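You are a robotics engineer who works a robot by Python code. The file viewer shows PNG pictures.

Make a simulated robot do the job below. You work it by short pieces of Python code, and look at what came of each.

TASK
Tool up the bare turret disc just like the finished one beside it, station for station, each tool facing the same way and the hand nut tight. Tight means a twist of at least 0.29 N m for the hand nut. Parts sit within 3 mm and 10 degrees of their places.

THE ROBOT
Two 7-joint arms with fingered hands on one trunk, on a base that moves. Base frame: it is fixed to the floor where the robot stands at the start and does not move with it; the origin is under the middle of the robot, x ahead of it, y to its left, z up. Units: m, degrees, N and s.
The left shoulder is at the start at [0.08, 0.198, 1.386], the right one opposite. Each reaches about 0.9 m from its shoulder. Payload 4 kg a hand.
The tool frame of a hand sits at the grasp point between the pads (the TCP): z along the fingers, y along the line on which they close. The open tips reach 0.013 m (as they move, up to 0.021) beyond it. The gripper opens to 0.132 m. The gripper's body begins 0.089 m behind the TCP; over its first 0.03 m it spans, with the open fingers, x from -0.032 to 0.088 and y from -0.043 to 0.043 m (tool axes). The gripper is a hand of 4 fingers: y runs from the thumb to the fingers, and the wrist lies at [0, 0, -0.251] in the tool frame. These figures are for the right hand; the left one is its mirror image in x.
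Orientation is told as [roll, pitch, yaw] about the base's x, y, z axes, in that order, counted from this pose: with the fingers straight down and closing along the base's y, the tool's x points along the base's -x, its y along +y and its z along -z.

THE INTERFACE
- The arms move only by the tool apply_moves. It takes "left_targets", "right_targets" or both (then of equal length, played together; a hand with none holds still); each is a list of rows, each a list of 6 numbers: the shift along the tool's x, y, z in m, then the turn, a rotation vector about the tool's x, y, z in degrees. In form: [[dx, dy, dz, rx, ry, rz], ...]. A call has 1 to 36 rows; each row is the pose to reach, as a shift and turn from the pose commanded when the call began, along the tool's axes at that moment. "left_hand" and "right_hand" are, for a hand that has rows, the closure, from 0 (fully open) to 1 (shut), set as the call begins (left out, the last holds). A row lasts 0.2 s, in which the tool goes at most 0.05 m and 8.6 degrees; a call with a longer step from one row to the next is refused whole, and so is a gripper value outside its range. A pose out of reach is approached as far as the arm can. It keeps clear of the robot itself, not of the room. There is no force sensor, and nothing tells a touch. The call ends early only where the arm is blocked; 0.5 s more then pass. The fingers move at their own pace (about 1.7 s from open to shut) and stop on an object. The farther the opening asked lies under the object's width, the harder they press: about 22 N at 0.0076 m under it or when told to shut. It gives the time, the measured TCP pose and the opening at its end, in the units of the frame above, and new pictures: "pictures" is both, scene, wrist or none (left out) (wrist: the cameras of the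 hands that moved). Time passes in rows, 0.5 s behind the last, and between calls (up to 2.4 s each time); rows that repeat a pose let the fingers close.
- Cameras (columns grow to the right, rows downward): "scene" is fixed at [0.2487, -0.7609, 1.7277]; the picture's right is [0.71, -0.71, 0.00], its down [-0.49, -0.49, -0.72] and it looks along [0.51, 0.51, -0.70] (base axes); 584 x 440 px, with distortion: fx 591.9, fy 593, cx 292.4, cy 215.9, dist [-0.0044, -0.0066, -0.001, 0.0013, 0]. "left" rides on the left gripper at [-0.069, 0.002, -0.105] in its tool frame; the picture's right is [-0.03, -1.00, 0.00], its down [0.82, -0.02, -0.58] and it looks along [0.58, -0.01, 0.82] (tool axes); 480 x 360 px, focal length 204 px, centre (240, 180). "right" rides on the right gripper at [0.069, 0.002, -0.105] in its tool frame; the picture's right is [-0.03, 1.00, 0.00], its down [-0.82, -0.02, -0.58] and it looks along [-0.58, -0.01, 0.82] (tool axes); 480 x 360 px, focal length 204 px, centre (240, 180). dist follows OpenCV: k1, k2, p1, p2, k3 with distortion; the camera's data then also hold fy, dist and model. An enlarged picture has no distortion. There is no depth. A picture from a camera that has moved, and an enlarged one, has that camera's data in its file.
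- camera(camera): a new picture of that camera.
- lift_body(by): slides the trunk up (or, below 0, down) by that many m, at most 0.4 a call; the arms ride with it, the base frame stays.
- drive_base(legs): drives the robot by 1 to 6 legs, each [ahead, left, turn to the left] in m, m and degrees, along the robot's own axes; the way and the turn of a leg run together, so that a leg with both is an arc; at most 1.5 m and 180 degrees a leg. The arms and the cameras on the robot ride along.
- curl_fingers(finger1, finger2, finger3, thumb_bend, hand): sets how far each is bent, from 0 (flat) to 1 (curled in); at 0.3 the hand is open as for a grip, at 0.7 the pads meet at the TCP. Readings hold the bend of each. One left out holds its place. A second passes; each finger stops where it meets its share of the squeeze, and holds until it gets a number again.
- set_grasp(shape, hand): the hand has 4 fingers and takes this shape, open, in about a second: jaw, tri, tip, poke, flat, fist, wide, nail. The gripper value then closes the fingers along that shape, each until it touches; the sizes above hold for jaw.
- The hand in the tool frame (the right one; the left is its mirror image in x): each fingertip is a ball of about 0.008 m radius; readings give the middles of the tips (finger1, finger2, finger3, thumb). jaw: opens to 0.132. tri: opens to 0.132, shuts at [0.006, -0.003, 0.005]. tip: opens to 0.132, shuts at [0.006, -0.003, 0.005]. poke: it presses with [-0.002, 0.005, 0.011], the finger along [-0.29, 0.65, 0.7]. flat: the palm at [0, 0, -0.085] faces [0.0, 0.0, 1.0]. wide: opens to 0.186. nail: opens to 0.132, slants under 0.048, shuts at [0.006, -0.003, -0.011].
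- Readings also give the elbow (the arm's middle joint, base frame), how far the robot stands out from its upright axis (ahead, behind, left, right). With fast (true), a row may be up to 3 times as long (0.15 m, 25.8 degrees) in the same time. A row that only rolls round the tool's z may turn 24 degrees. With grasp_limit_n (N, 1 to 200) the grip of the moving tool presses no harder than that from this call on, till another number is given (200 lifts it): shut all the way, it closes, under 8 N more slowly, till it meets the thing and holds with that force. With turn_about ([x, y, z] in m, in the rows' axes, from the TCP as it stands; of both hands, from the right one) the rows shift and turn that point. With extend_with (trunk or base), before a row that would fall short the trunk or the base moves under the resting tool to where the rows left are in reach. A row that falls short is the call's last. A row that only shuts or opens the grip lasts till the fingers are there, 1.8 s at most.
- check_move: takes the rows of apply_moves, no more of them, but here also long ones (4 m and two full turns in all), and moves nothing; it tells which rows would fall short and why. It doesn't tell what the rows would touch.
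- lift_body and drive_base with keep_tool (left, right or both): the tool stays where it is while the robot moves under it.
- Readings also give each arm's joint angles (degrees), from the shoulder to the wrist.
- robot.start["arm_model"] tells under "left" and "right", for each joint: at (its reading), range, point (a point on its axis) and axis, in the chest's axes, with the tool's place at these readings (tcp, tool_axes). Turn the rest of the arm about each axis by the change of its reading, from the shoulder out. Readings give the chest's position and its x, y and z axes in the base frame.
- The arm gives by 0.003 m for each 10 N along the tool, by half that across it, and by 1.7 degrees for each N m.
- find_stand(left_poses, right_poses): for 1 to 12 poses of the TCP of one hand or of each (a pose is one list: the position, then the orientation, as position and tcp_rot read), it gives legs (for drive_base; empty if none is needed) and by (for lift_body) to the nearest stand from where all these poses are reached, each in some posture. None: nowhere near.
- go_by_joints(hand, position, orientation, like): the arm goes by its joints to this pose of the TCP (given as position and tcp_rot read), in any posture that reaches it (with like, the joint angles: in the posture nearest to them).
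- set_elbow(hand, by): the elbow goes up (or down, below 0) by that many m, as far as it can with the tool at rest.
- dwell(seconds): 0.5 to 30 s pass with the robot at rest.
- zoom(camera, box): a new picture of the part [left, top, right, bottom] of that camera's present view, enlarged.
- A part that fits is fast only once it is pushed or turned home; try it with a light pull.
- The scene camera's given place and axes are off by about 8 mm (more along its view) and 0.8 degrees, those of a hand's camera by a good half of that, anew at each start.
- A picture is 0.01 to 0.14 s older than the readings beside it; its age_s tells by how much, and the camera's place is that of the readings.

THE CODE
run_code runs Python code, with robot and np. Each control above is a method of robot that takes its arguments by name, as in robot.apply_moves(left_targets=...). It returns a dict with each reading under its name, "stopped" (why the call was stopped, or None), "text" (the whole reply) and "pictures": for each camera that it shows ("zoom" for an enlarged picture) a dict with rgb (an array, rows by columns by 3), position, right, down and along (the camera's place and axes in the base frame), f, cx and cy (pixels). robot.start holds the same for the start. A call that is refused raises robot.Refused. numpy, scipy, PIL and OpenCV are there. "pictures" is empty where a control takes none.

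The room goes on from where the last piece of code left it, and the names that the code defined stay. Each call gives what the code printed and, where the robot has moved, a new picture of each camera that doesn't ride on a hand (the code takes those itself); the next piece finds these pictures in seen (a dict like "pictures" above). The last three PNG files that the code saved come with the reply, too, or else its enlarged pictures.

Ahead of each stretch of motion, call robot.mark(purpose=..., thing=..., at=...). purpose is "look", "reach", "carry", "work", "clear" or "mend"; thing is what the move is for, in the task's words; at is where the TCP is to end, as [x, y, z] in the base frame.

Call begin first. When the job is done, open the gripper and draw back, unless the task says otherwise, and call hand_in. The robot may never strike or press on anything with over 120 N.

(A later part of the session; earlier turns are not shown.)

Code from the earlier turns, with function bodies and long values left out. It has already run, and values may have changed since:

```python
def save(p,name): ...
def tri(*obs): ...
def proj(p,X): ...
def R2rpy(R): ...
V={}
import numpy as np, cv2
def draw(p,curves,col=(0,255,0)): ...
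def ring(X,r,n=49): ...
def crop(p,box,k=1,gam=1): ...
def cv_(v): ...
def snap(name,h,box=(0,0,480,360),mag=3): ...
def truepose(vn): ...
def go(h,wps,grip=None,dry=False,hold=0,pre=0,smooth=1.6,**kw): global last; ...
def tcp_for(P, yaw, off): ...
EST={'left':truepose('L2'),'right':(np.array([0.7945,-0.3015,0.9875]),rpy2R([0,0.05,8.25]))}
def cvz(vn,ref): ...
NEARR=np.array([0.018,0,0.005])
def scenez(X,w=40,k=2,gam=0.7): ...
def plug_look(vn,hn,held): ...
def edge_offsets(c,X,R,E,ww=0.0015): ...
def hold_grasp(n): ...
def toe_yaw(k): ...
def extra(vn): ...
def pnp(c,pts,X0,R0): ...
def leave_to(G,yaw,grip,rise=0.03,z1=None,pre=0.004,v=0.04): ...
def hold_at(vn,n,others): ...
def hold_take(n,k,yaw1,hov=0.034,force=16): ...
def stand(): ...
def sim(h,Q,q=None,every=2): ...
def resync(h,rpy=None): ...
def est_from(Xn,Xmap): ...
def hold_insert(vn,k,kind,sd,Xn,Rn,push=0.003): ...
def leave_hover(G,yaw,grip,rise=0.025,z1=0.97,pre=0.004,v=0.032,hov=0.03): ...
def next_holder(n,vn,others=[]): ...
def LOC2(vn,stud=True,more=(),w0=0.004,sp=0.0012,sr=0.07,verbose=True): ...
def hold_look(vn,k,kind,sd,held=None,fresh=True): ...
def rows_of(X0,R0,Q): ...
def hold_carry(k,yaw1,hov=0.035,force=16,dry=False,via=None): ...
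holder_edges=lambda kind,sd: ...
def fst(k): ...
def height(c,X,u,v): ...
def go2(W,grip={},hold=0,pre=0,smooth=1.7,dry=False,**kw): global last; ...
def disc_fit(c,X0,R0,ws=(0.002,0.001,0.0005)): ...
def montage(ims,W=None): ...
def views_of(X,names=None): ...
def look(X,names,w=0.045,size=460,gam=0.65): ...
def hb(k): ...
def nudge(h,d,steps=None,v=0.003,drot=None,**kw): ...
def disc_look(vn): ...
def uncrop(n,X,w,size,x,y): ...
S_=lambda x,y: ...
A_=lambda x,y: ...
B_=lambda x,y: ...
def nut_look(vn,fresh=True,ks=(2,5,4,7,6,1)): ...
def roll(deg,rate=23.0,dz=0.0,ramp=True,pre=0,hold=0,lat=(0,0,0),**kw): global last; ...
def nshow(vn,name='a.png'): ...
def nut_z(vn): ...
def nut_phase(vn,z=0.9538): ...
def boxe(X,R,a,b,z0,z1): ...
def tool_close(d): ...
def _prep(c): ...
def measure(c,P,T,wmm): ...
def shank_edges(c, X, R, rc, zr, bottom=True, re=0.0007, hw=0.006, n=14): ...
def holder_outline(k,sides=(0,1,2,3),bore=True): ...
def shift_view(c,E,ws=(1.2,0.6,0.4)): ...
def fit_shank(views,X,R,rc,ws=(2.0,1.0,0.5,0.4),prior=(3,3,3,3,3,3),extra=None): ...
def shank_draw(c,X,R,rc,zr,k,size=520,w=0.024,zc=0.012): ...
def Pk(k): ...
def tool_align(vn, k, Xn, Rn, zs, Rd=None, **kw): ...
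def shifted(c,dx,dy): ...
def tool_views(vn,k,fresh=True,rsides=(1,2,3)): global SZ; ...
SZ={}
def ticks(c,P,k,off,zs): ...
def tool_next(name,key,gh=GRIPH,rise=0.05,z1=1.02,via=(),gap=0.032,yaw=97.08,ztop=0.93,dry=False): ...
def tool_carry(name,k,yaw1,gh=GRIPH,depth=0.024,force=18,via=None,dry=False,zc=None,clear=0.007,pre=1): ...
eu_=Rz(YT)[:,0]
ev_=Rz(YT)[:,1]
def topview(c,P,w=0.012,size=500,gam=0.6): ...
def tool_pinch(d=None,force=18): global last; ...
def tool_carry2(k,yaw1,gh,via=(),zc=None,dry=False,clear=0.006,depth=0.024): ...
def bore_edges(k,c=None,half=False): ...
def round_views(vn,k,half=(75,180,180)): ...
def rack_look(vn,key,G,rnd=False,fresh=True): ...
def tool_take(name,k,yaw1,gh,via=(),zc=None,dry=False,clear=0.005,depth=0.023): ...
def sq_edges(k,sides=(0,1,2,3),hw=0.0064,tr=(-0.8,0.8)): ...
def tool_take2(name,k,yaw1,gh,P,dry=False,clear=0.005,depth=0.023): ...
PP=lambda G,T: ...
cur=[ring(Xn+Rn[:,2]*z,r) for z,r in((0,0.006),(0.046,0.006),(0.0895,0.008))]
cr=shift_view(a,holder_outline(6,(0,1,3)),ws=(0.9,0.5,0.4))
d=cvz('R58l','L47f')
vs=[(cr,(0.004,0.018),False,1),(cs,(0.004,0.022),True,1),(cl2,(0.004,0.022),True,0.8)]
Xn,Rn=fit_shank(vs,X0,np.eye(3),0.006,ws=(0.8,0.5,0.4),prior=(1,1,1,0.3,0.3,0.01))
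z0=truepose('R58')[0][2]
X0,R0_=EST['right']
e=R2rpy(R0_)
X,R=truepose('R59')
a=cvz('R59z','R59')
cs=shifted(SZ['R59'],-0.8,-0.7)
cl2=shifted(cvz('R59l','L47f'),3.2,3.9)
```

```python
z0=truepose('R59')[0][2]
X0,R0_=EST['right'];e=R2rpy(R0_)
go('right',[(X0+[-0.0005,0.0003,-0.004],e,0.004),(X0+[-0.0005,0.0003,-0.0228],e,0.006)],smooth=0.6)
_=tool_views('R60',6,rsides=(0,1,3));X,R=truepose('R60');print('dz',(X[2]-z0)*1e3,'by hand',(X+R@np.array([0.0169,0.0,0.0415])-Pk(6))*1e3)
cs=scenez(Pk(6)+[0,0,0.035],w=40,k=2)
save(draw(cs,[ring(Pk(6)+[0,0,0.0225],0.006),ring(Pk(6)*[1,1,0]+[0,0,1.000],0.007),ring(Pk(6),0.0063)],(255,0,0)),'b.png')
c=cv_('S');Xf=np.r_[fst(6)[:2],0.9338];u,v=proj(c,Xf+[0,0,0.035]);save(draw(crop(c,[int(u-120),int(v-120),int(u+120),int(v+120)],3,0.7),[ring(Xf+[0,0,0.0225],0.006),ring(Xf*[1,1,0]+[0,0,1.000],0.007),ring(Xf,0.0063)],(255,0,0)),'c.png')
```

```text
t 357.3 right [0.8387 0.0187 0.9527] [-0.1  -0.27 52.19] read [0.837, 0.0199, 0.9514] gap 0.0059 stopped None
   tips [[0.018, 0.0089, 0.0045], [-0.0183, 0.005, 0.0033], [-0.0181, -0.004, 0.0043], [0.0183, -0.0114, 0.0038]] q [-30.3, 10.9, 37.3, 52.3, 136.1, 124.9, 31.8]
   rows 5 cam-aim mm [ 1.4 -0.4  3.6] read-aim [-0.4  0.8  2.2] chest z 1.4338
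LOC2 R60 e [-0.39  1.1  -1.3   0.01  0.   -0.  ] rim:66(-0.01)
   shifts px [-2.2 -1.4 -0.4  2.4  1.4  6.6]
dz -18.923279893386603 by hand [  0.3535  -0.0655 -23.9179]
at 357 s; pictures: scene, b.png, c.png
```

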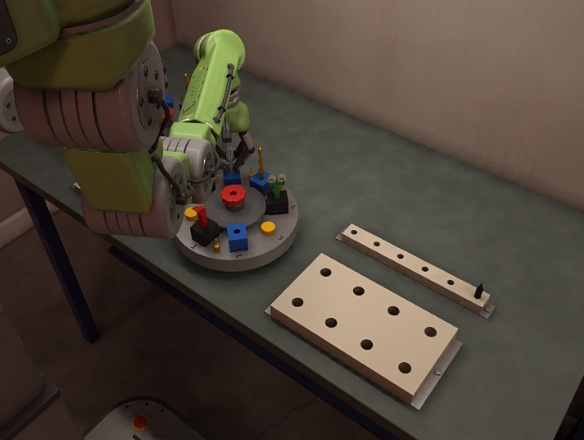

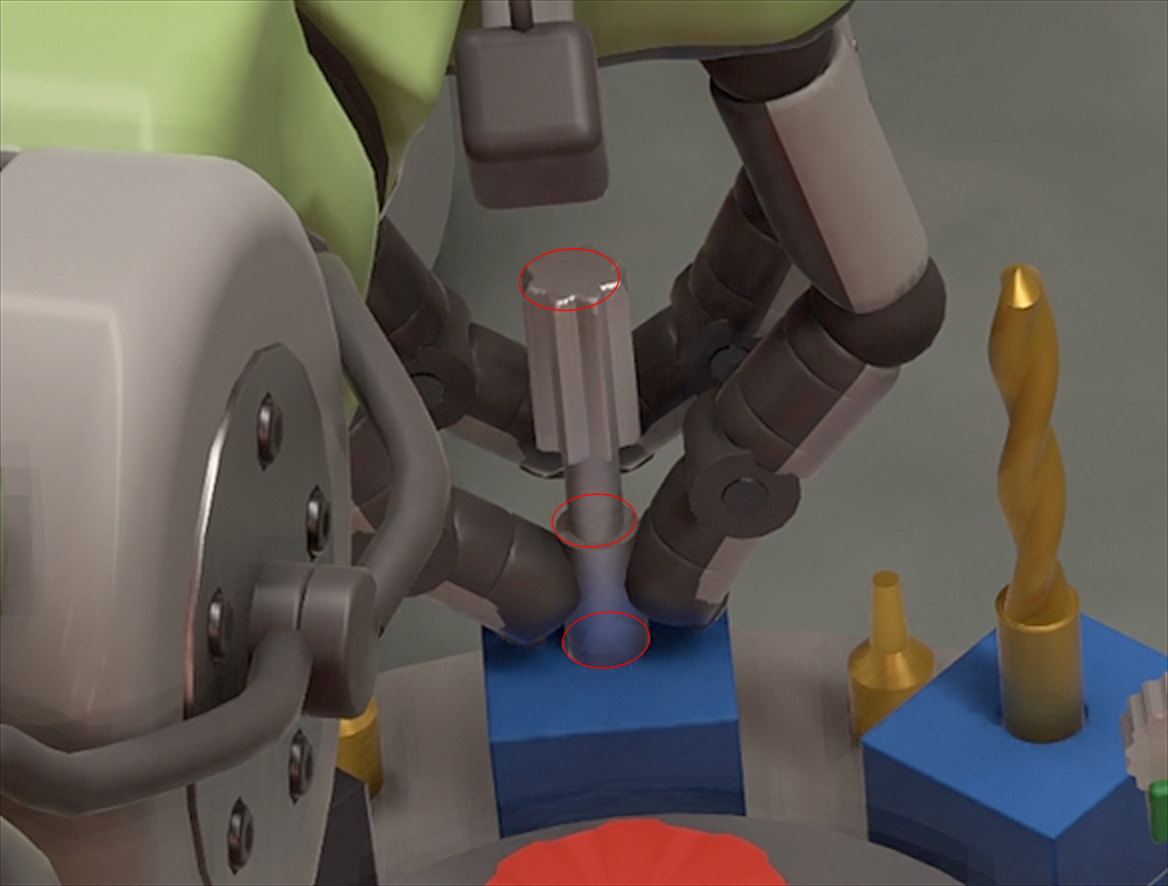

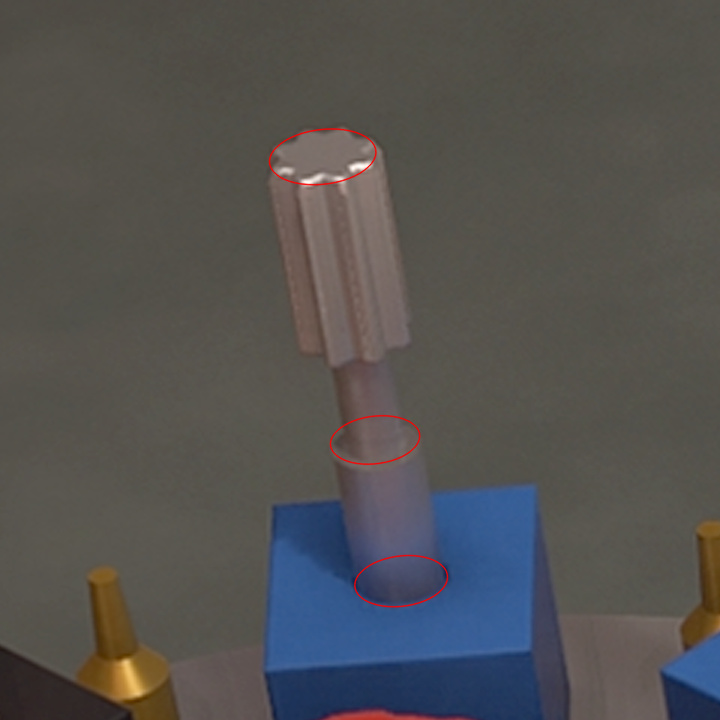

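```python
via=[(0.868,-0.11,1.045)]
Q=tool_next('black centre drill','cd',gh=0.0135,rise=0.078,z1=1.046,via=via,ztop=0.912,dry=True);print(Q.round(3));sim('right',Q,every=5)
G=tool_next('black centre drill','cd',gh=0.0135,rise=0.078,z1=1.046,via=via,ztop=0.912)
X,R=rack_look('R61','cd',G,rnd=True)
```

```text
29 rows every row is in reach
right fingertips at the last pose, as now bent (base frame): [[0.953, -0.53, 0.881], [0.954, -0.493, 0.881], [0.962, -0.492, 0.881], [0.974, -0.528, 0.881]]
[[ 0.837  0.019  0.95   0.     0.    52.1  ]
 [ 0.837  0.019  0.952  0.     0.    52.1  ]
 [ 0.837  0.019  0.959  0.     0.    52.1  ]
 [ 0.837  0.019  0.977  0.     0.    52.1  ]
 [ 0.837  0.019  0.997  0.     0.    52.1  ]
 [ 0.838  0.018  1.016  0.     0.    52.175]
 [ 0.84   0.006  1.035  0.     0.    53.452]
 [ 0.847 -0.021  1.045  0.     0.    56.017]
 [ 0.855 -0.053  1.046  0.     0.    58.703]
 [ 0.862 -0.085  1.045  0.     0.    61.389]
 [ 0.87  -0.117  1.043  0.     0.    64.075]
 [ 0.877 -0.148  1.038  0.     0.    66.761]
 [ 0.884 -0.18   1.032  0.     0.    69.447]
 [ 0.891 -0.211  1.026  0.     0.    72.133]
 [ 0.898 -0.242  1.02   0.     0.    74.819]
 [ 0.905 -0.274  1.015  0.     0.    77.505]
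 [ 0.913 -0.305  1.009  0.     0.    80.191]
 [ 0.92  -0.337  1.003  0.     0.    82.877]
 [ 0.927 -0.368  0.997  0.     0.    85.563]
 [ 0.934 -0.4    0.991  0.     0.    88.249]
 [ 0.941 -0.431  0.985  0.     0.    90.935]
 [ 0.948 -0.462  0.98   0.     0.    93.62 ]
 [ 0.954 -0.487  0.969  0.     0.    95.607]
 [ 0.957 -0.5    0.949  0.     0.    96.441]
 [ 0.959 -0.509  0.929  0.     0.    96.927]
 [ 0.96  -0.512  0.91   0.     0.    97.08 ]
 [ 0.96  -0.512  0.896  0.     0.    97.08 ]
 [ 0.96  -0.512  0.888  0.     0.    97.08 ]
 [ 0.96  -0.512  0.886  0.     0.    97.08 ]]
   0 [0.837 0.019 0.95 ] [-30.  11.  37.  52. 137. 124.  32.] 0.0 j3pt [ 0.107 -0.18  -0.164]
   5 [0.838 0.018 1.016] [-30.   9.  48.  50. 128. 138.  23.] 0.0 j3pt [ 0.101 -0.184 -0.165]
   10 [ 0.87  -0.117  1.043] [-14.  -5.  67.  48. 123. 144. -10.] 0.0 j3pt [ 0.065 -0.2   -0.167]
   15 [ 0.905 -0.274  1.015] [  7.  -4.  66.  44. 130. 134. -36.] 0.0 j3pt [ 0.066 -0.195 -0.167]
   20 [ 0.941 -0.431  0.985] [ 25.  14.  52.  32. 139. 120. -59.] 0.0 j3pt [ 0.114 -0.213 -0.163]
   25 [ 0.96  -0.512  0.91 ] [ 32.  38.  22.  21. 151.  96. -61.] 0.0 j3pt [ 0.165 -0.251 -0.133]
   28 [ 0.96  -0.512  0.886] [ 32.  43.  13.  19. 153.  90. -58.] 0.0 j3pt [ 0.175 -0.257 -0.122]
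t 365.3 right [ 0.9598 -0.5108  0.886 ] [ 0.27  0.   96.96] read [0.9596, -0.5097, 0.8842] gap 0.0331 stopped None
   tips [[0.0182, 0.0236, 0.0059], [-0.0183, 0.0236, 0.0047], [-0.0177, -0.0239, 0.0047], [0.0182, -0.0233, 0.0043]] q [31.8, 39.7, 17.4, 19.8, 152.6, 91.8, -58.5]
   rows 29 cam-aim mm [0.2 0.7 0.5] read-aim [-0.1  1.8 -1.3] chest z 1.4322
e [-0.24  0.55 -0.59] tcp-G (u,v,z) [-0.6  -0.17  0.89] [ 0.27  0.   96.96]
at 365 s; pictures: scene, a.png, b.png
```

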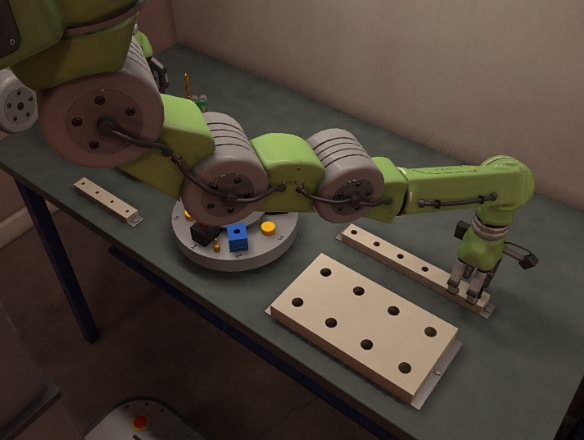

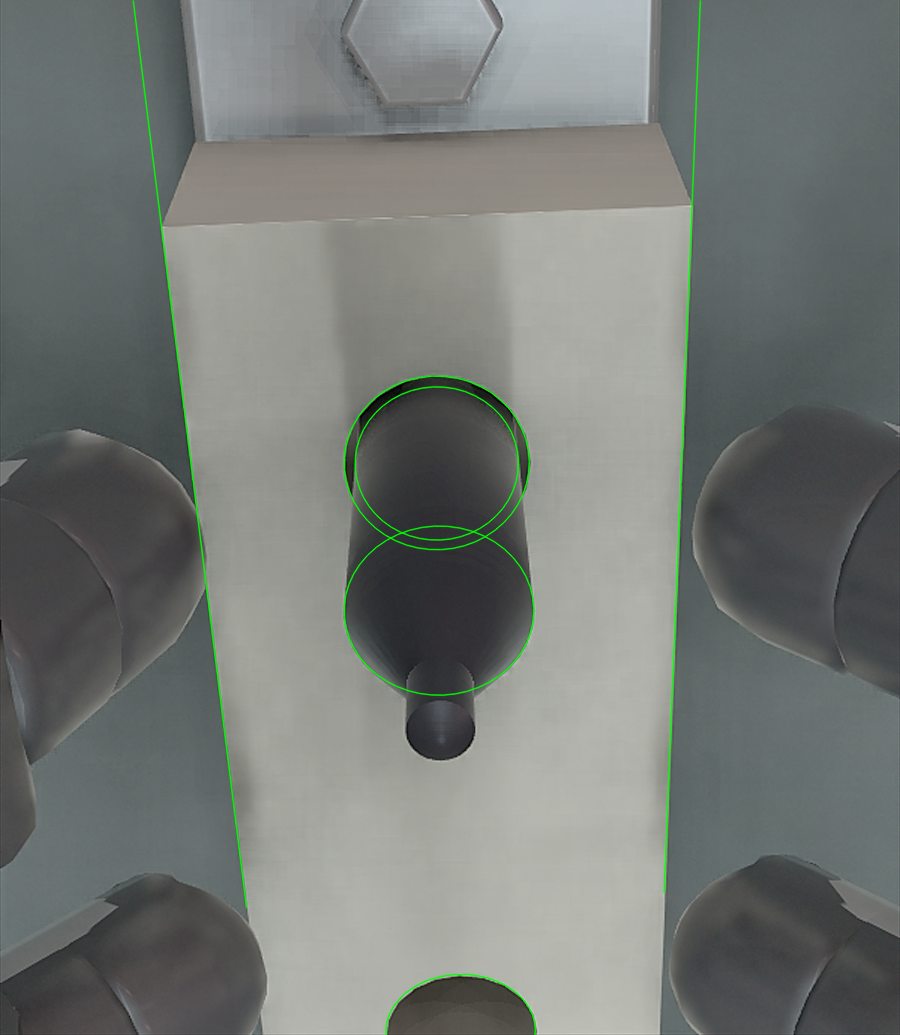

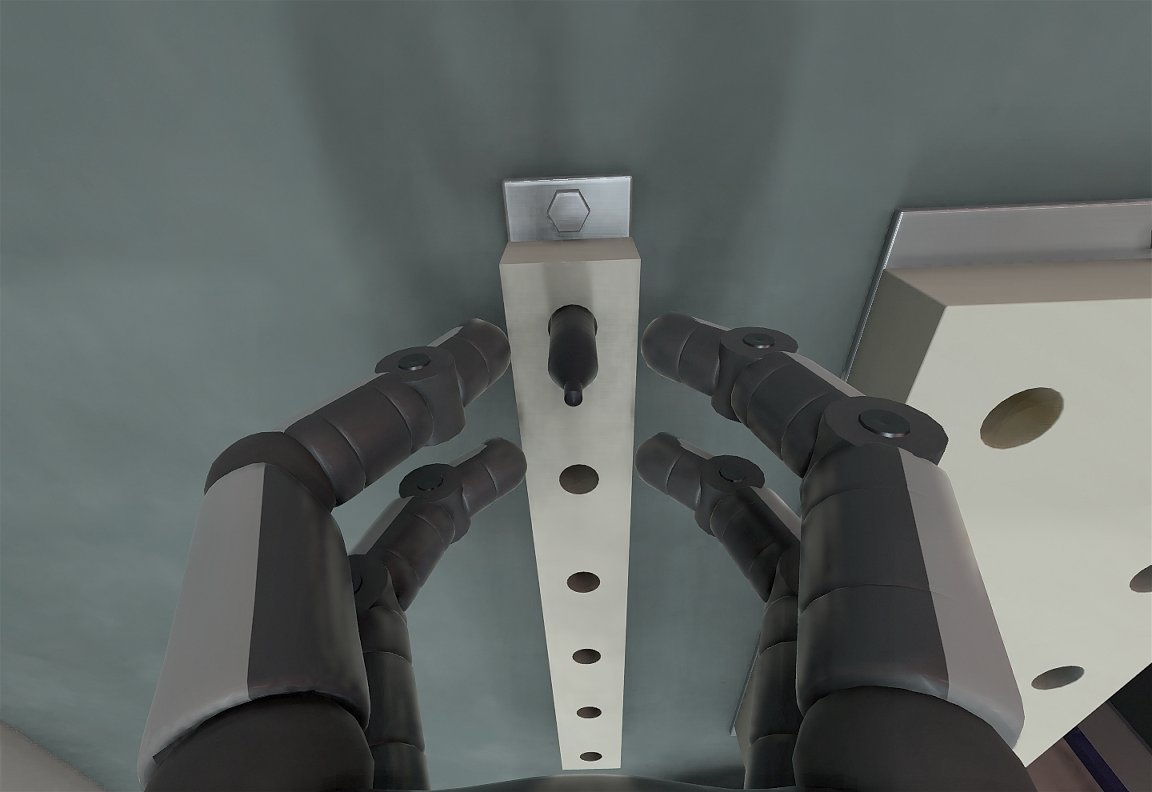

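```python
Q=tool_take('black centre drill',2,-15,0.014,dry=True);print(Q.round(3));sim('right',Q,every=4)
tool_pinch(d=0.0008*eu_+0.0004*ev_+[0,0,-0.0005],force=20)
snap('R62z','right',(190,60,290,200),6)
tool_take('black centre drill',2,-15,0.014)
cr,cs,cl2=tool_views('R63',2,rsides=(1,2,3))
save(montage([crop(V[n],[0,100,600,840],1.2,0.6)['rgb'] for n in ('R62z','R63z')]),'a.png');save(cs,'b.png');save(crop(cl2,[0,0,480,420],2,0.6),'c.png')
```

```text
26 rows every row is in reach
right fingertips at the last pose, as now bent (base frame): [[0.726, -0.11, 0.975], [0.761, -0.119, 0.976], [0.748, -0.165, 0.976], [0.712, -0.156, 0.976]]
[[  0.96   -0.512   0.886   0.      0.     97.08 ]
 [  0.96   -0.512   0.886   0.      0.     97.08 ]
 [  0.96   -0.512   0.886   0.      0.     97.08 ]
 [  0.96   -0.512   0.887   0.      0.     97.08 ]
 [  0.96   -0.512   0.89    0.      0.     97.08 ]
 [  0.96   -0.512   0.895   0.      0.     97.08 ]
 [  0.96   -0.512   0.904   0.      0.     97.08 ]
 [  0.96   -0.512   0.915   0.      0.     97.071]
 [  0.958  -0.509   0.934   0.      0.     96.087]
 [  0.952  -0.499   0.961   0.      0.     92.681]
 [  0.94   -0.479   0.98    0.      0.     85.643]
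 [  0.926  -0.455   0.992   0.      0.     77.64 ]
 [  0.91   -0.428   0.994   0.      0.     69.637]
 [  0.894  -0.401   0.995   0.      0.     61.634]
 [  0.877  -0.374   0.995   0.      0.     53.631]
 [  0.861  -0.346   0.995   0.      0.     45.628]
 [  0.845  -0.319   0.996   0.      0.     37.625]
 [  0.828  -0.292   0.996   0.      0.     29.622]
 [  0.812  -0.265   0.996   0.      0.     21.619]
 [  0.796  -0.237   0.997   0.      0.     13.616]
 [  0.78   -0.21    0.997   0.      0.      5.613]
 [  0.763  -0.183   0.997   0.      0.     -2.39 ]
 [  0.749  -0.158   0.997   0.      0.     -9.61 ]
 [  0.739  -0.143   0.991   0.      0.    -13.782]
 [  0.737  -0.138   0.985   0.      0.    -15.   ]
 [  0.737  -0.138   0.982   0.      0.    -15.   ]]
   0 [ 0.96  -0.512  0.886] [ 32.  40.  17.  20. 153.  91. -59.] 0.0 j3pt [ 0.17  -0.254 -0.128]
   4 [ 0.96  -0.512  0.89 ] [ 32.  39.  18.  20. 152.  93. -59.] 0.0 j3pt [ 0.168 -0.253 -0.13 ]
   8 [ 0.958 -0.509  0.934] [ 32.  31.  32.  23. 148. 103. -63.] 0.0 j3pt [ 0.152 -0.243 -0.143]
   12 [ 0.91  -0.428  0.994] [ 25.   3.  59.  40. 135. 128. -43.] 0.0 j3pt [ 0.086 -0.201 -0.167]
   16 [ 0.845 -0.319  0.996] [ 13. -19.  66.  61. 127. 139.  -6.] 0.0 j3pt [ 0.025 -0.184 -0.159]
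   20 [ 0.78  -0.21   0.997] [ -5. -29.  62.  80. 120. 148.  36.] 0.0 j3pt [-0.004 -0.204 -0.146]
   24 [ 0.737 -0.138  0.985] [-19. -28.  52.  90. 118. 151.  69.] 0.0 j3pt [ 0.005 -0.222 -0.148]
   25 [ 0.737 -0.138  0.982] [-19. -27.  51.  90. 118. 150.  70.] 0.0 j3pt [ 0.005 -0.222 -0.149]
t 366.8 right [ 0.9615 -0.5089  0.8835] [ 0.17 -0.09 96.87] read [0.9605, -0.5093, 0.884] gap 0.0055 stopped None
   tips [[0.0178, 0.0122, 0.005], [-0.018, 0.0076, 0.0064], [-0.0181, -0.0075, 0.0061], [0.0198, -0.0142, 0.0045]] q [31.7, 40.5, 16.5, 19.5, 152.8, 91.3, -58.2]
   rows 5 cam-aim mm [ 1.1  2.1 -1.5] read-aim [ 0.1  1.7 -1. ] chest z 1.4322
t 373.1 right [ 0.7363 -0.1372  0.9814] [  0.14   0.15 -14.86] read [0.736, -0.1379, 0.9827] gap 0.0024 stopped None
   tips [[0.0186, 0.0114, 0.0062], [-0.0184, 0.0052, 0.0035], [-0.018, -0.005, 0.0036], [0.0193, -0.0119, 0.0057]] q [-18.9, -28.6, 53.3, 88.1, 119.9, 148.2, 70.9]
   rows 26 cam-aim mm [-0.3  0.9 -0.4] read-aim [-0.6  0.2  0.9] chest z 1.433
LOC2 R63 e [-0.12 -0.04 -0.26 -0.02 -0.01  0.  ] rim:125(-0.00)
   shifts px [-1.5 -1.3  2.2  2.8 -0.6 -0.5]
at 373 s; pictures: scene, a.png, b.png, c.png
```

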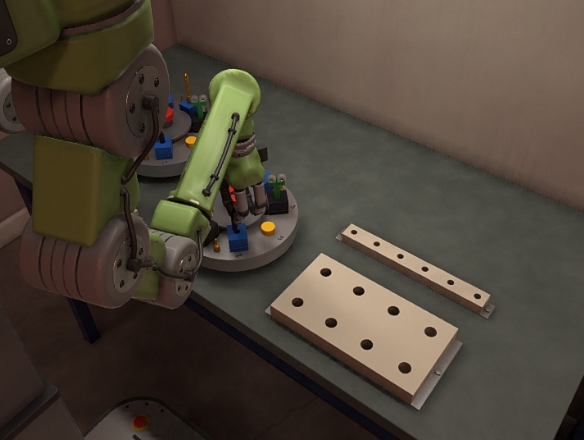

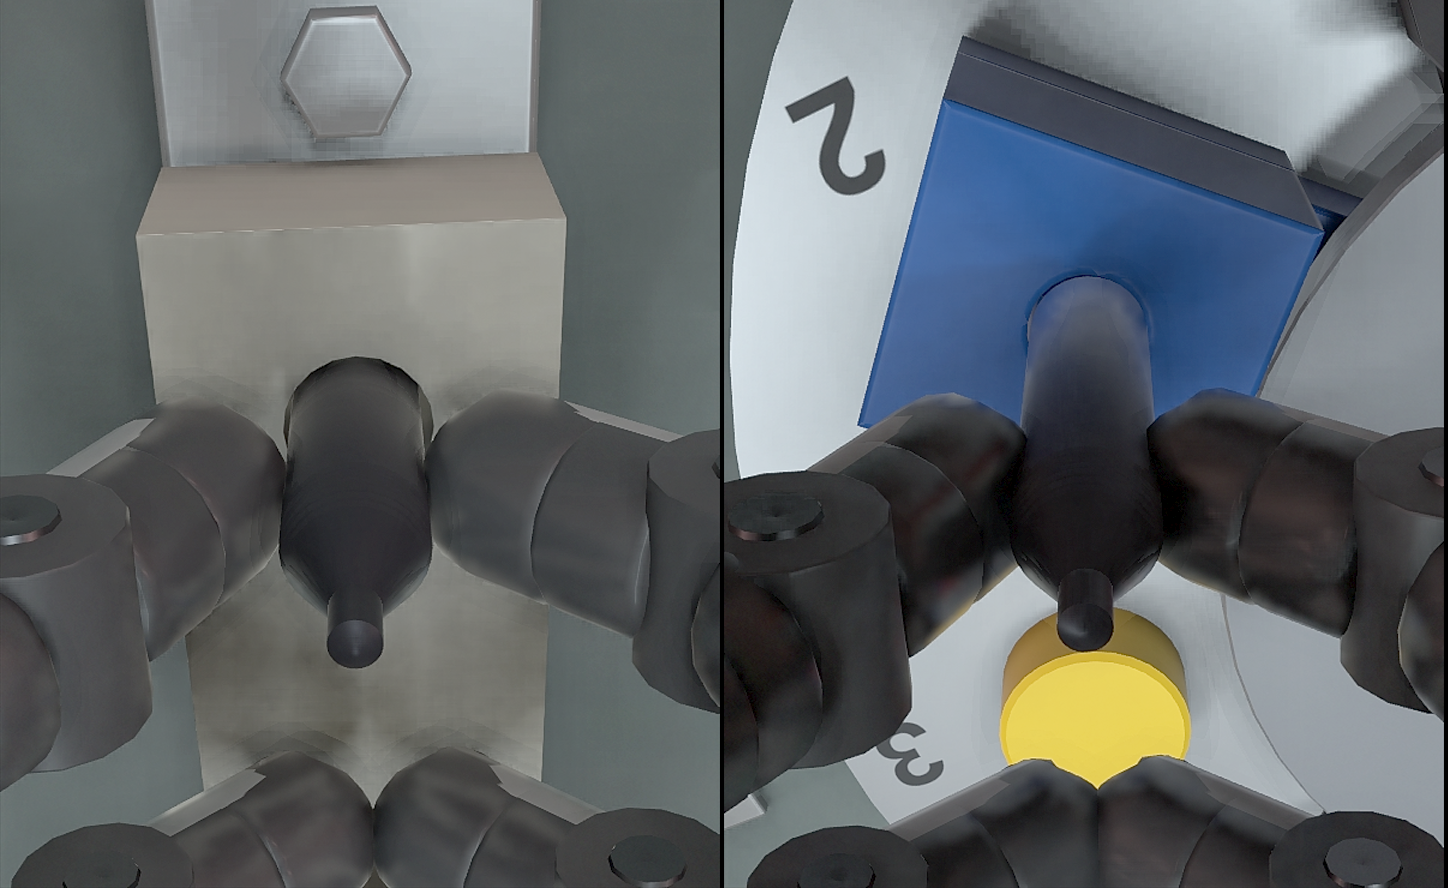

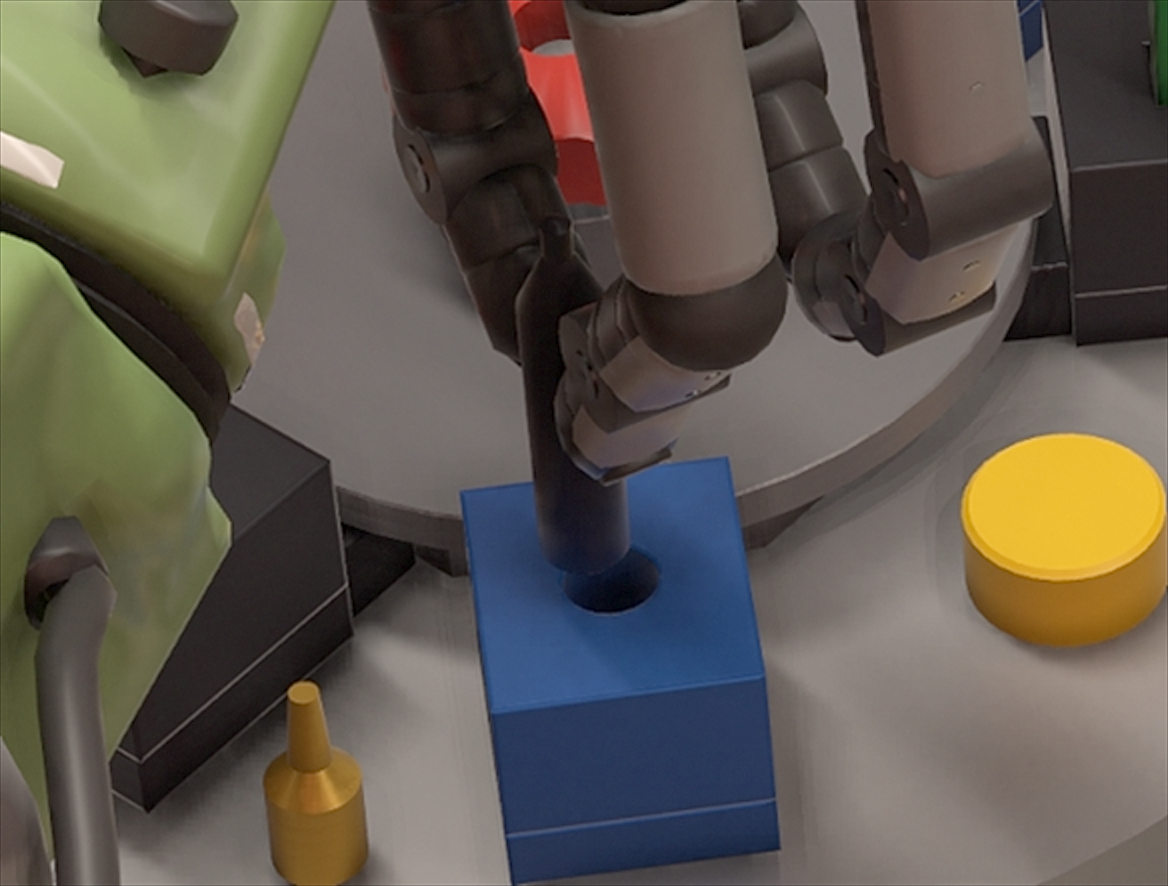

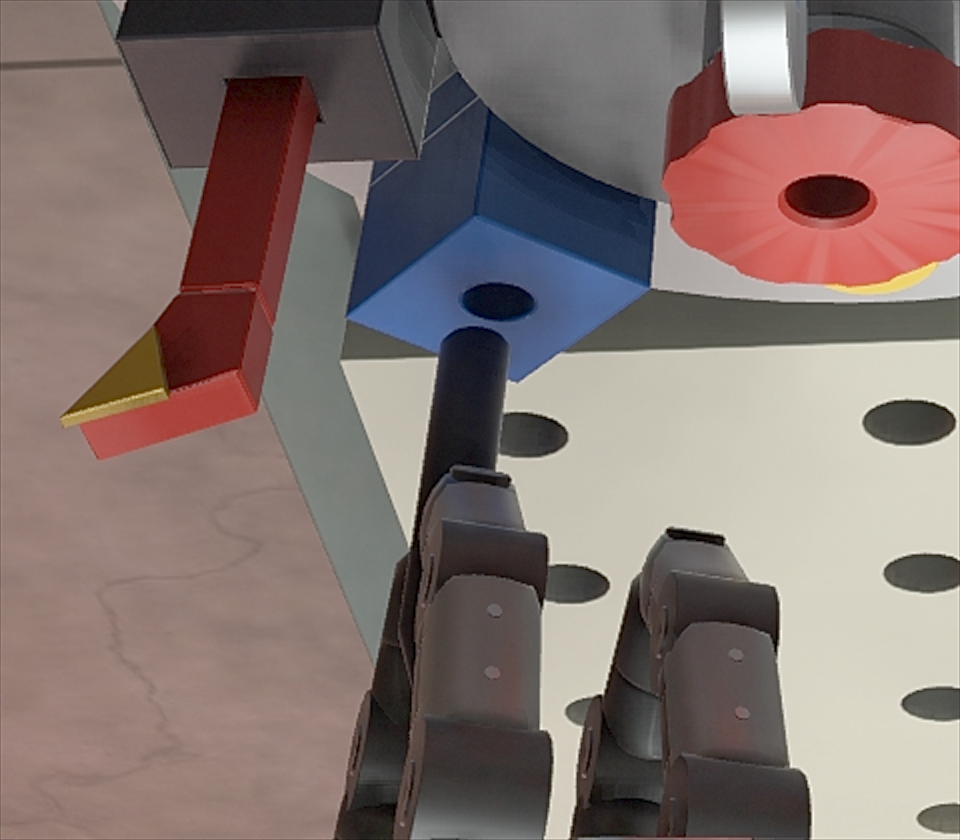

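```python
a=cvz('R63z','R63');cr=shift_view(a,holder_outline(2,(0,1,2)),ws=(0.9,0.5,0.4))
b=shifted(SZ['R63'],1,1);cs=shift_view(b,bore_edges(2,b,110),ws=(1.0,0.6,0.4))
d=cvz('R63l','L47f');cl2=shift_view(shifted(d,2,3),bore_edges(2),ws=(1.8,1.0,0.6))
print(cr['cx']-a['cx'],cr['cy']-a['cy'],cs['cx']-SZ['R63']['cx'],cs['cy']-SZ['R63']['cy'],cl2['cx']-d['cx'],cl2['cy']-d['cy'])
vs=[(cr,(0.004,0.020),True,1),(cs,(0.002,0.013),True,1),(cl2,(0.003,0.024),True,0.8)]
X,R=truepose('R63');X0=X+R@np.array([0.0198,0.0,0.041])
Xn,Rn=fit_shank(vs,X0,np.eye(3),0.006,ws=(1.5,1.0,0.6,0.4),prior=(3,3,3,2,2,0.01))
print((Xn-Pk(2))*1e3,Rn[:,2],'in tool',(R.T@(Xn-X)*1e3).round(2))
save(montage([shank_draw(c,Xn,Rn,0.006,zr,2,w=0.03,zc=0.008) for c,zr,_,_ in vs]),'a.png')
tipP=tri((cr,(1085-724)/1.2,100+630/1.2),(cs,556,222));print('tip',tipP,(tipP[0]-Xn)*1e3)
cur=[ring(Xn+Rn[:,2]*z,r) for z,r in((0,0.006),(0.046,0.006),(0.058,0.002))]
save(montage([draw(crop(cr,[100,200,500,750],1.6,0.6),cur)['rgb'],draw(crop(cs,[400,100,800,650],1.6,0.8),cur)['rgb']]),'b.png')
```

```text
2.273258199976283 1.7445677074379091 2.061016498163326 -0.9965280348155261 -0.6157879542659543 -0.9339431576076436
   res [(14, -0.02), (14, -0.04), (14, 0.06), (14, 0.05), (13, 0.1), (13, 0.09), (9, -0.03), (13, 0.13), (7, -0.33)]
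[-3.0002  0.6985  8.0915] [ 0.0148 -0.0249  0.9996] in tool [20.27  0.71 39.34]
tip (array([ 0.7167, -0.1322,  1.0006]), [0.0, 0.0]) [ 0.0123 -0.9535 58.7324]
at 373 s; pictures: a.png, b.png
```

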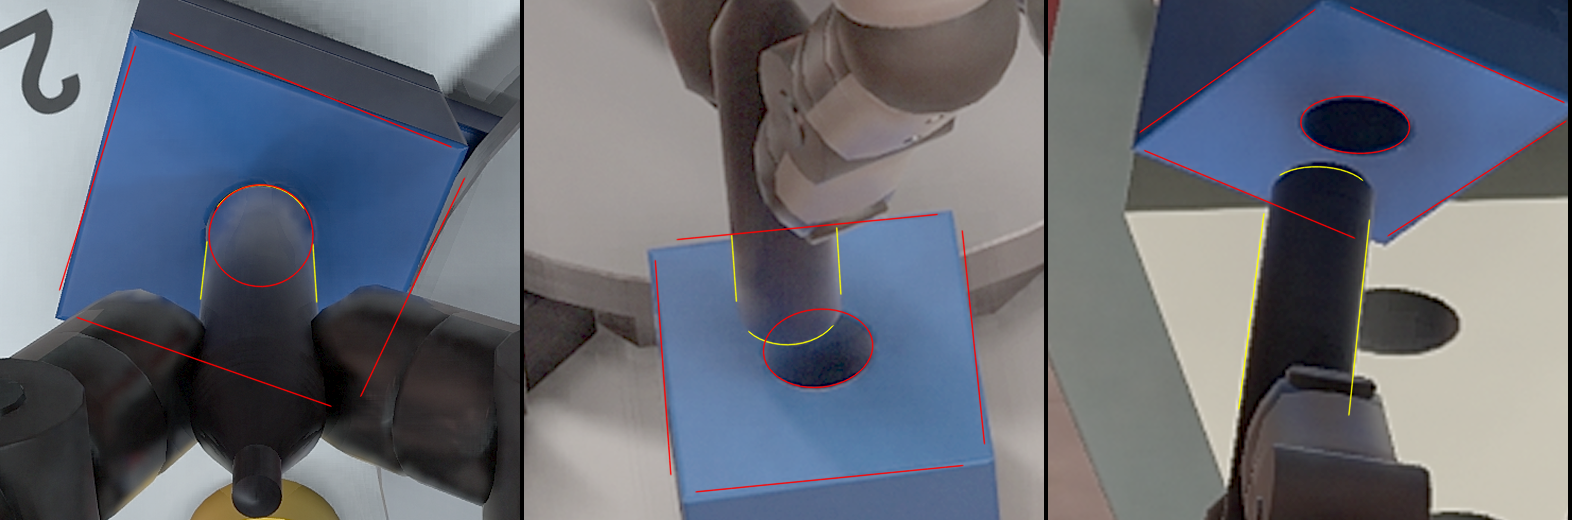

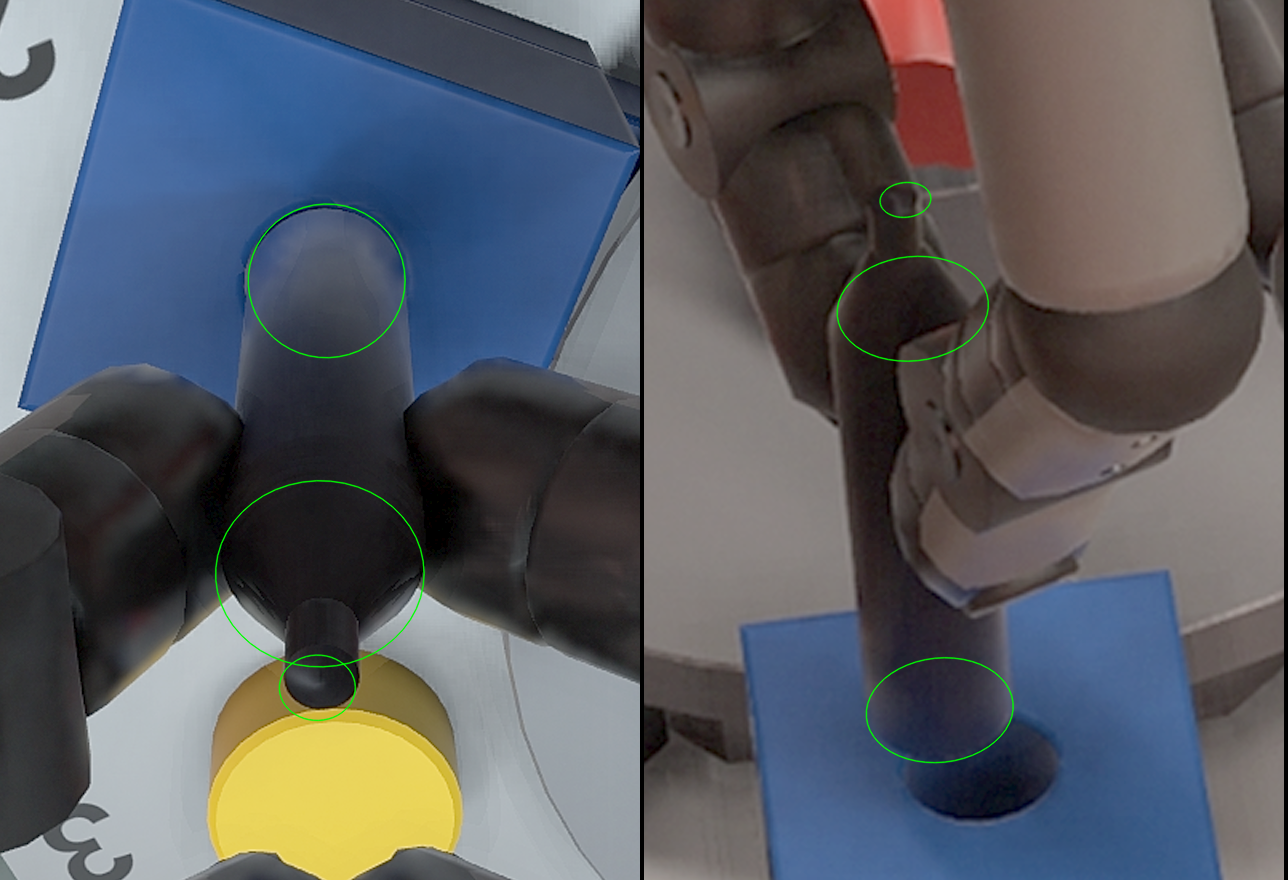

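```python
nudge('right',[0.0025,-0.0010,-0.0052],steps=[[0.0025,-0.0010,-0.003]],v=0.003)
_=tool_views('R64',2,rsides=(0,1,2))
a=cvz('R64z','R64');cr=shift_view(shifted(a,-1,0),bore_edges(2,a,60)+holder_outline(2,(1,2)),ws=(0.6,0.4));cs=shifted(SZ['R64'],2.06,-1.0)
d=cvz('R64l','L47f');cl2=shift_view(shifted(d,-0.6,-0.9),bore_edges(2,d,70),ws=(1.0,0.6))
print(cr['cx']-a['cx'],cr['cy']-a['cy'],cl2['cx']-d['cx'],cl2['cy']-d['cy'])
vs=[(cr,(0.005,0.02),False,1),(cs,(0.003,0.013),True,1),(cl2,(0.004,0.022),True,0.8)]
X,R=truepose('R64');X0=X+R@np.array([0.0203,0.0009,0.0397]);print('by hand',(X0-Pk(2))*1e3)
Xn,Rn=fit_shank(vs,X0,np.eye(3),0.006,ws=(0.8,0.5,0.4),prior=(1,1,1,0.3,0.3,0.01))
print((Xn-Pk(2))*1e3,Rn[:,2],'in tool',(R.T@(Xn-X)*1e3).round(2))
save(montage([shank_draw(c,Xn,Rn,0.006,zr,2,w=0.02,zc=0.004) for c,zr,_,_ in vs]),'a.png')
save(montage([crop(V[n],[100,200,500,750],1.6,0.6)['rgb'] for n in ('R63z','R64z')]),'b.png')
```

```text
t 374.0 right [ 0.7401 -0.1409  0.9762] [  0.1    0.07 -14.73] read [0.7395, -0.1407, 0.9768] gap 0.0024 stopped None
   tips [[0.0186, 0.0114, 0.0062], [-0.0184, 0.0052, 0.0035], [-0.018, -0.005, 0.0036], [0.0193, -0.0119, 0.0057]] q [-18.3, -27.5, 51.8, 88.0, 121.0, 146.8, 71.5]
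   rows 3 cam-aim mm [ 1.1 -1.8 -0.4] read-aim [ 0.4 -1.6  0.2] chest z 1.433
LOC2 R64 e [-0.13  2.08 -0.33 -0.    0.    0.  ] rim:97(-0.01)
   shifts px [ 1.6  2.2  2.1  2.8 -0.5 -0.7]
-1.6941239977784903 1.690320770730409 -0.46455168980509143 -0.7965999552081371
by hand [ 0.8965 -0.7424  2.4327]
   res [(14, 0.01), (14, -0.0), (6, -0.27), (13, 0.01), (14, 0.0), (9, -0.08), (14, 0.03), (11, -0.0)]
[ 1.0263 -0.57    2.5294] [ 0.0077 -0.019   0.9998] in tool [20.22  1.1  39.6 ]
at 374 s; pictures: scene, a.png, b.png
```

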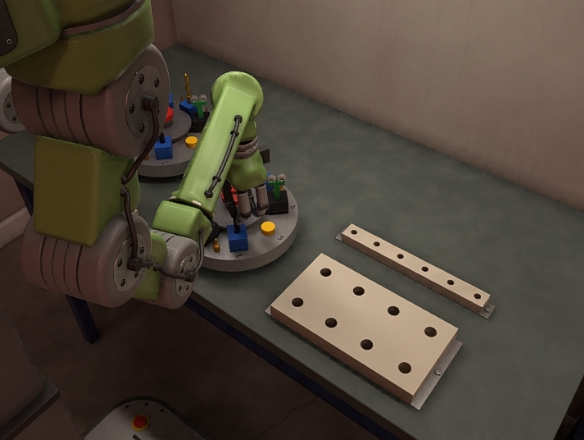

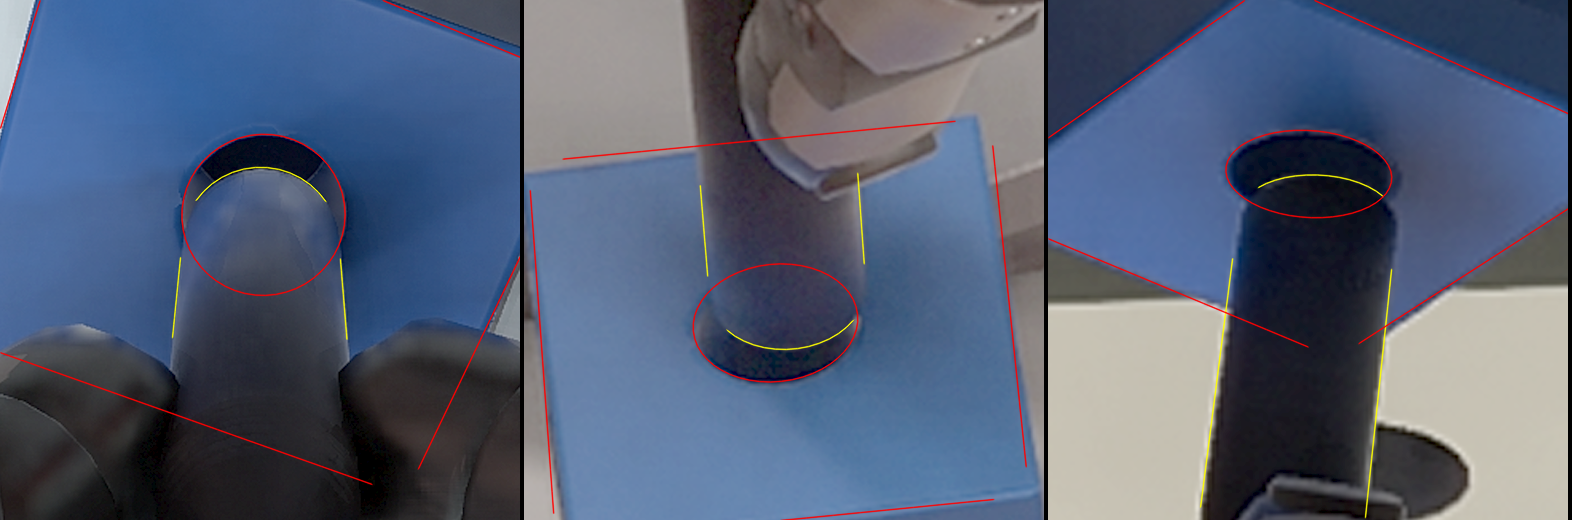

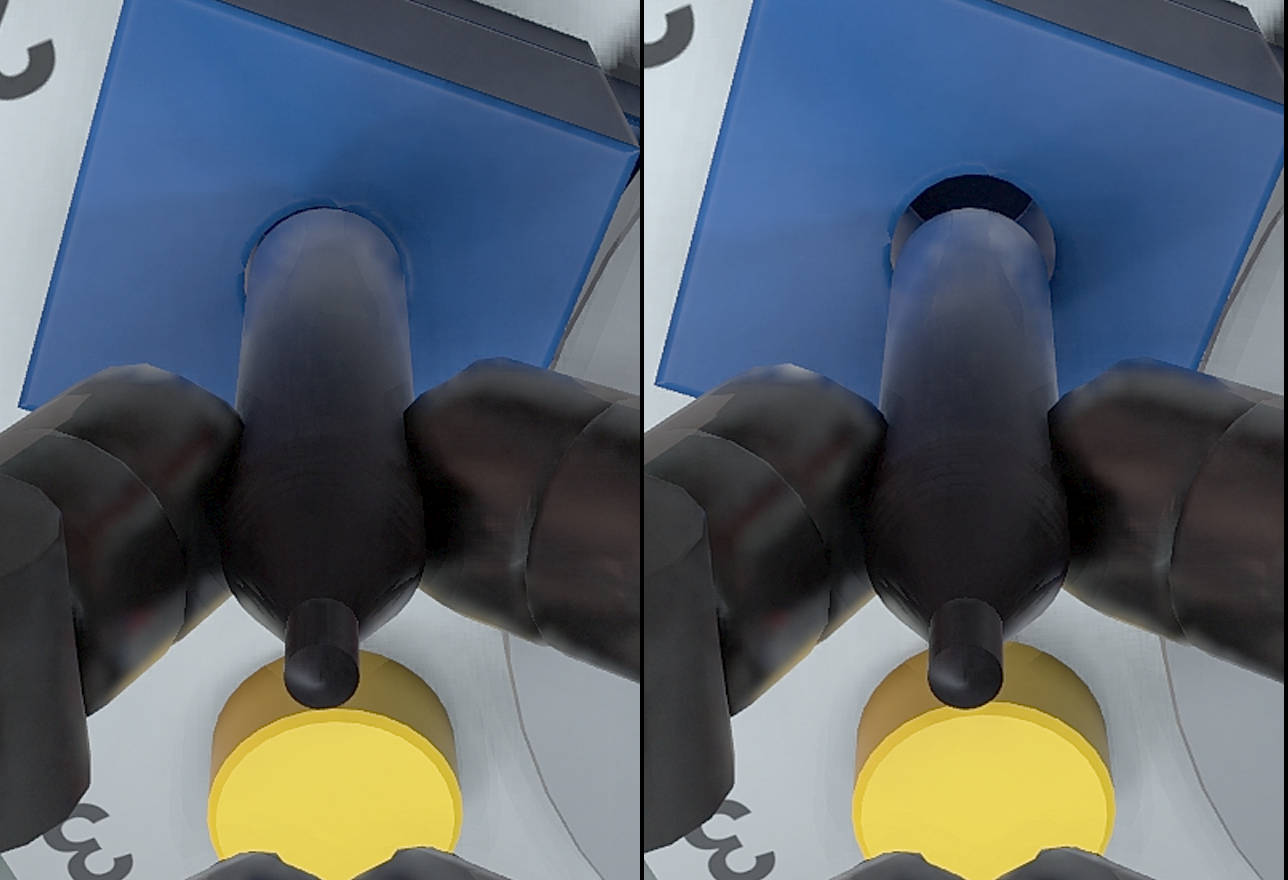

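```python
robot.mark(purpose='work',thing='black centre drill (push home in its holder)',at=list(map(float,tcp_for(Pk(2)+[0,0,0.013],-15,NEARR))))
z0=truepose('R64')[0][2]
X0,R0_=EST['right'];e=R2rpy(R0_)
go('right',[(X0+[-0.0006,0.00035,-0.001],e,0.0012),(X0+[-0.0006,0.00035,-0.007],e,0.002)],smooth=0.4)
_=tool_views('R65',2,rsides=(0,1,2));X,R=truepose('R65');print('dz',(X[2]-z0)*1e3,'by hand',(X+R@np.array([0.0202,0.0011,0.0396])-Pk(2))*1e3)
a=shifted(cvz('R65z','R65'),-1.7,1.7);cs=shifted(SZ['R65'],2.06,-1.0);cl2=shifted(cvz('R65l','L47f'),-0.5,-0.8)
save(montage([shank_draw(c,Pk(2)-[0,0,0.0045],np.eye(3),0.006,(0.008,0.025),2,w=0.02,zc=0.009) for c in (a,cs,cl2)]),'a.png')
save(montage([crop(V[n],[100,200,500,750],1.6,0.6)['rgb'] for n in ('R64z','R65z')]),'b.png')
```

```text
t 375.5 right [ 0.7384 -0.1387  0.9684] [  0.13   0.05 -14.77] read [0.7384, -0.1384, 0.9695] gap 0.0024 stopped None
   tips [[0.0186, 0.0114, 0.0062], [-0.0184, 0.0052, 0.0035], [-0.018, -0.005, 0.0036], [0.0193, -0.0119, 0.0057]] q [-18.6, -26.9, 49.8, 88.6, 122.3, 145.1, 73.1]
   rows 5 cam-aim mm [-0.1  0.1 -1.1] read-aim [-0.1  0.4 -0.1] chest z 1.433
LOC2 R65 e [ 0.22  0.81  0.22  0.   -0.01 -0.  ] rim:94(-0.01)
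   shifts px [-0.4  1.3  2.2  3.  -0.8 -0.5]
dz -7.228389721008033 by hand [-0.3354  0.4046 -4.7044]
at 375 s; pictures: scene, a.png, b.png
```

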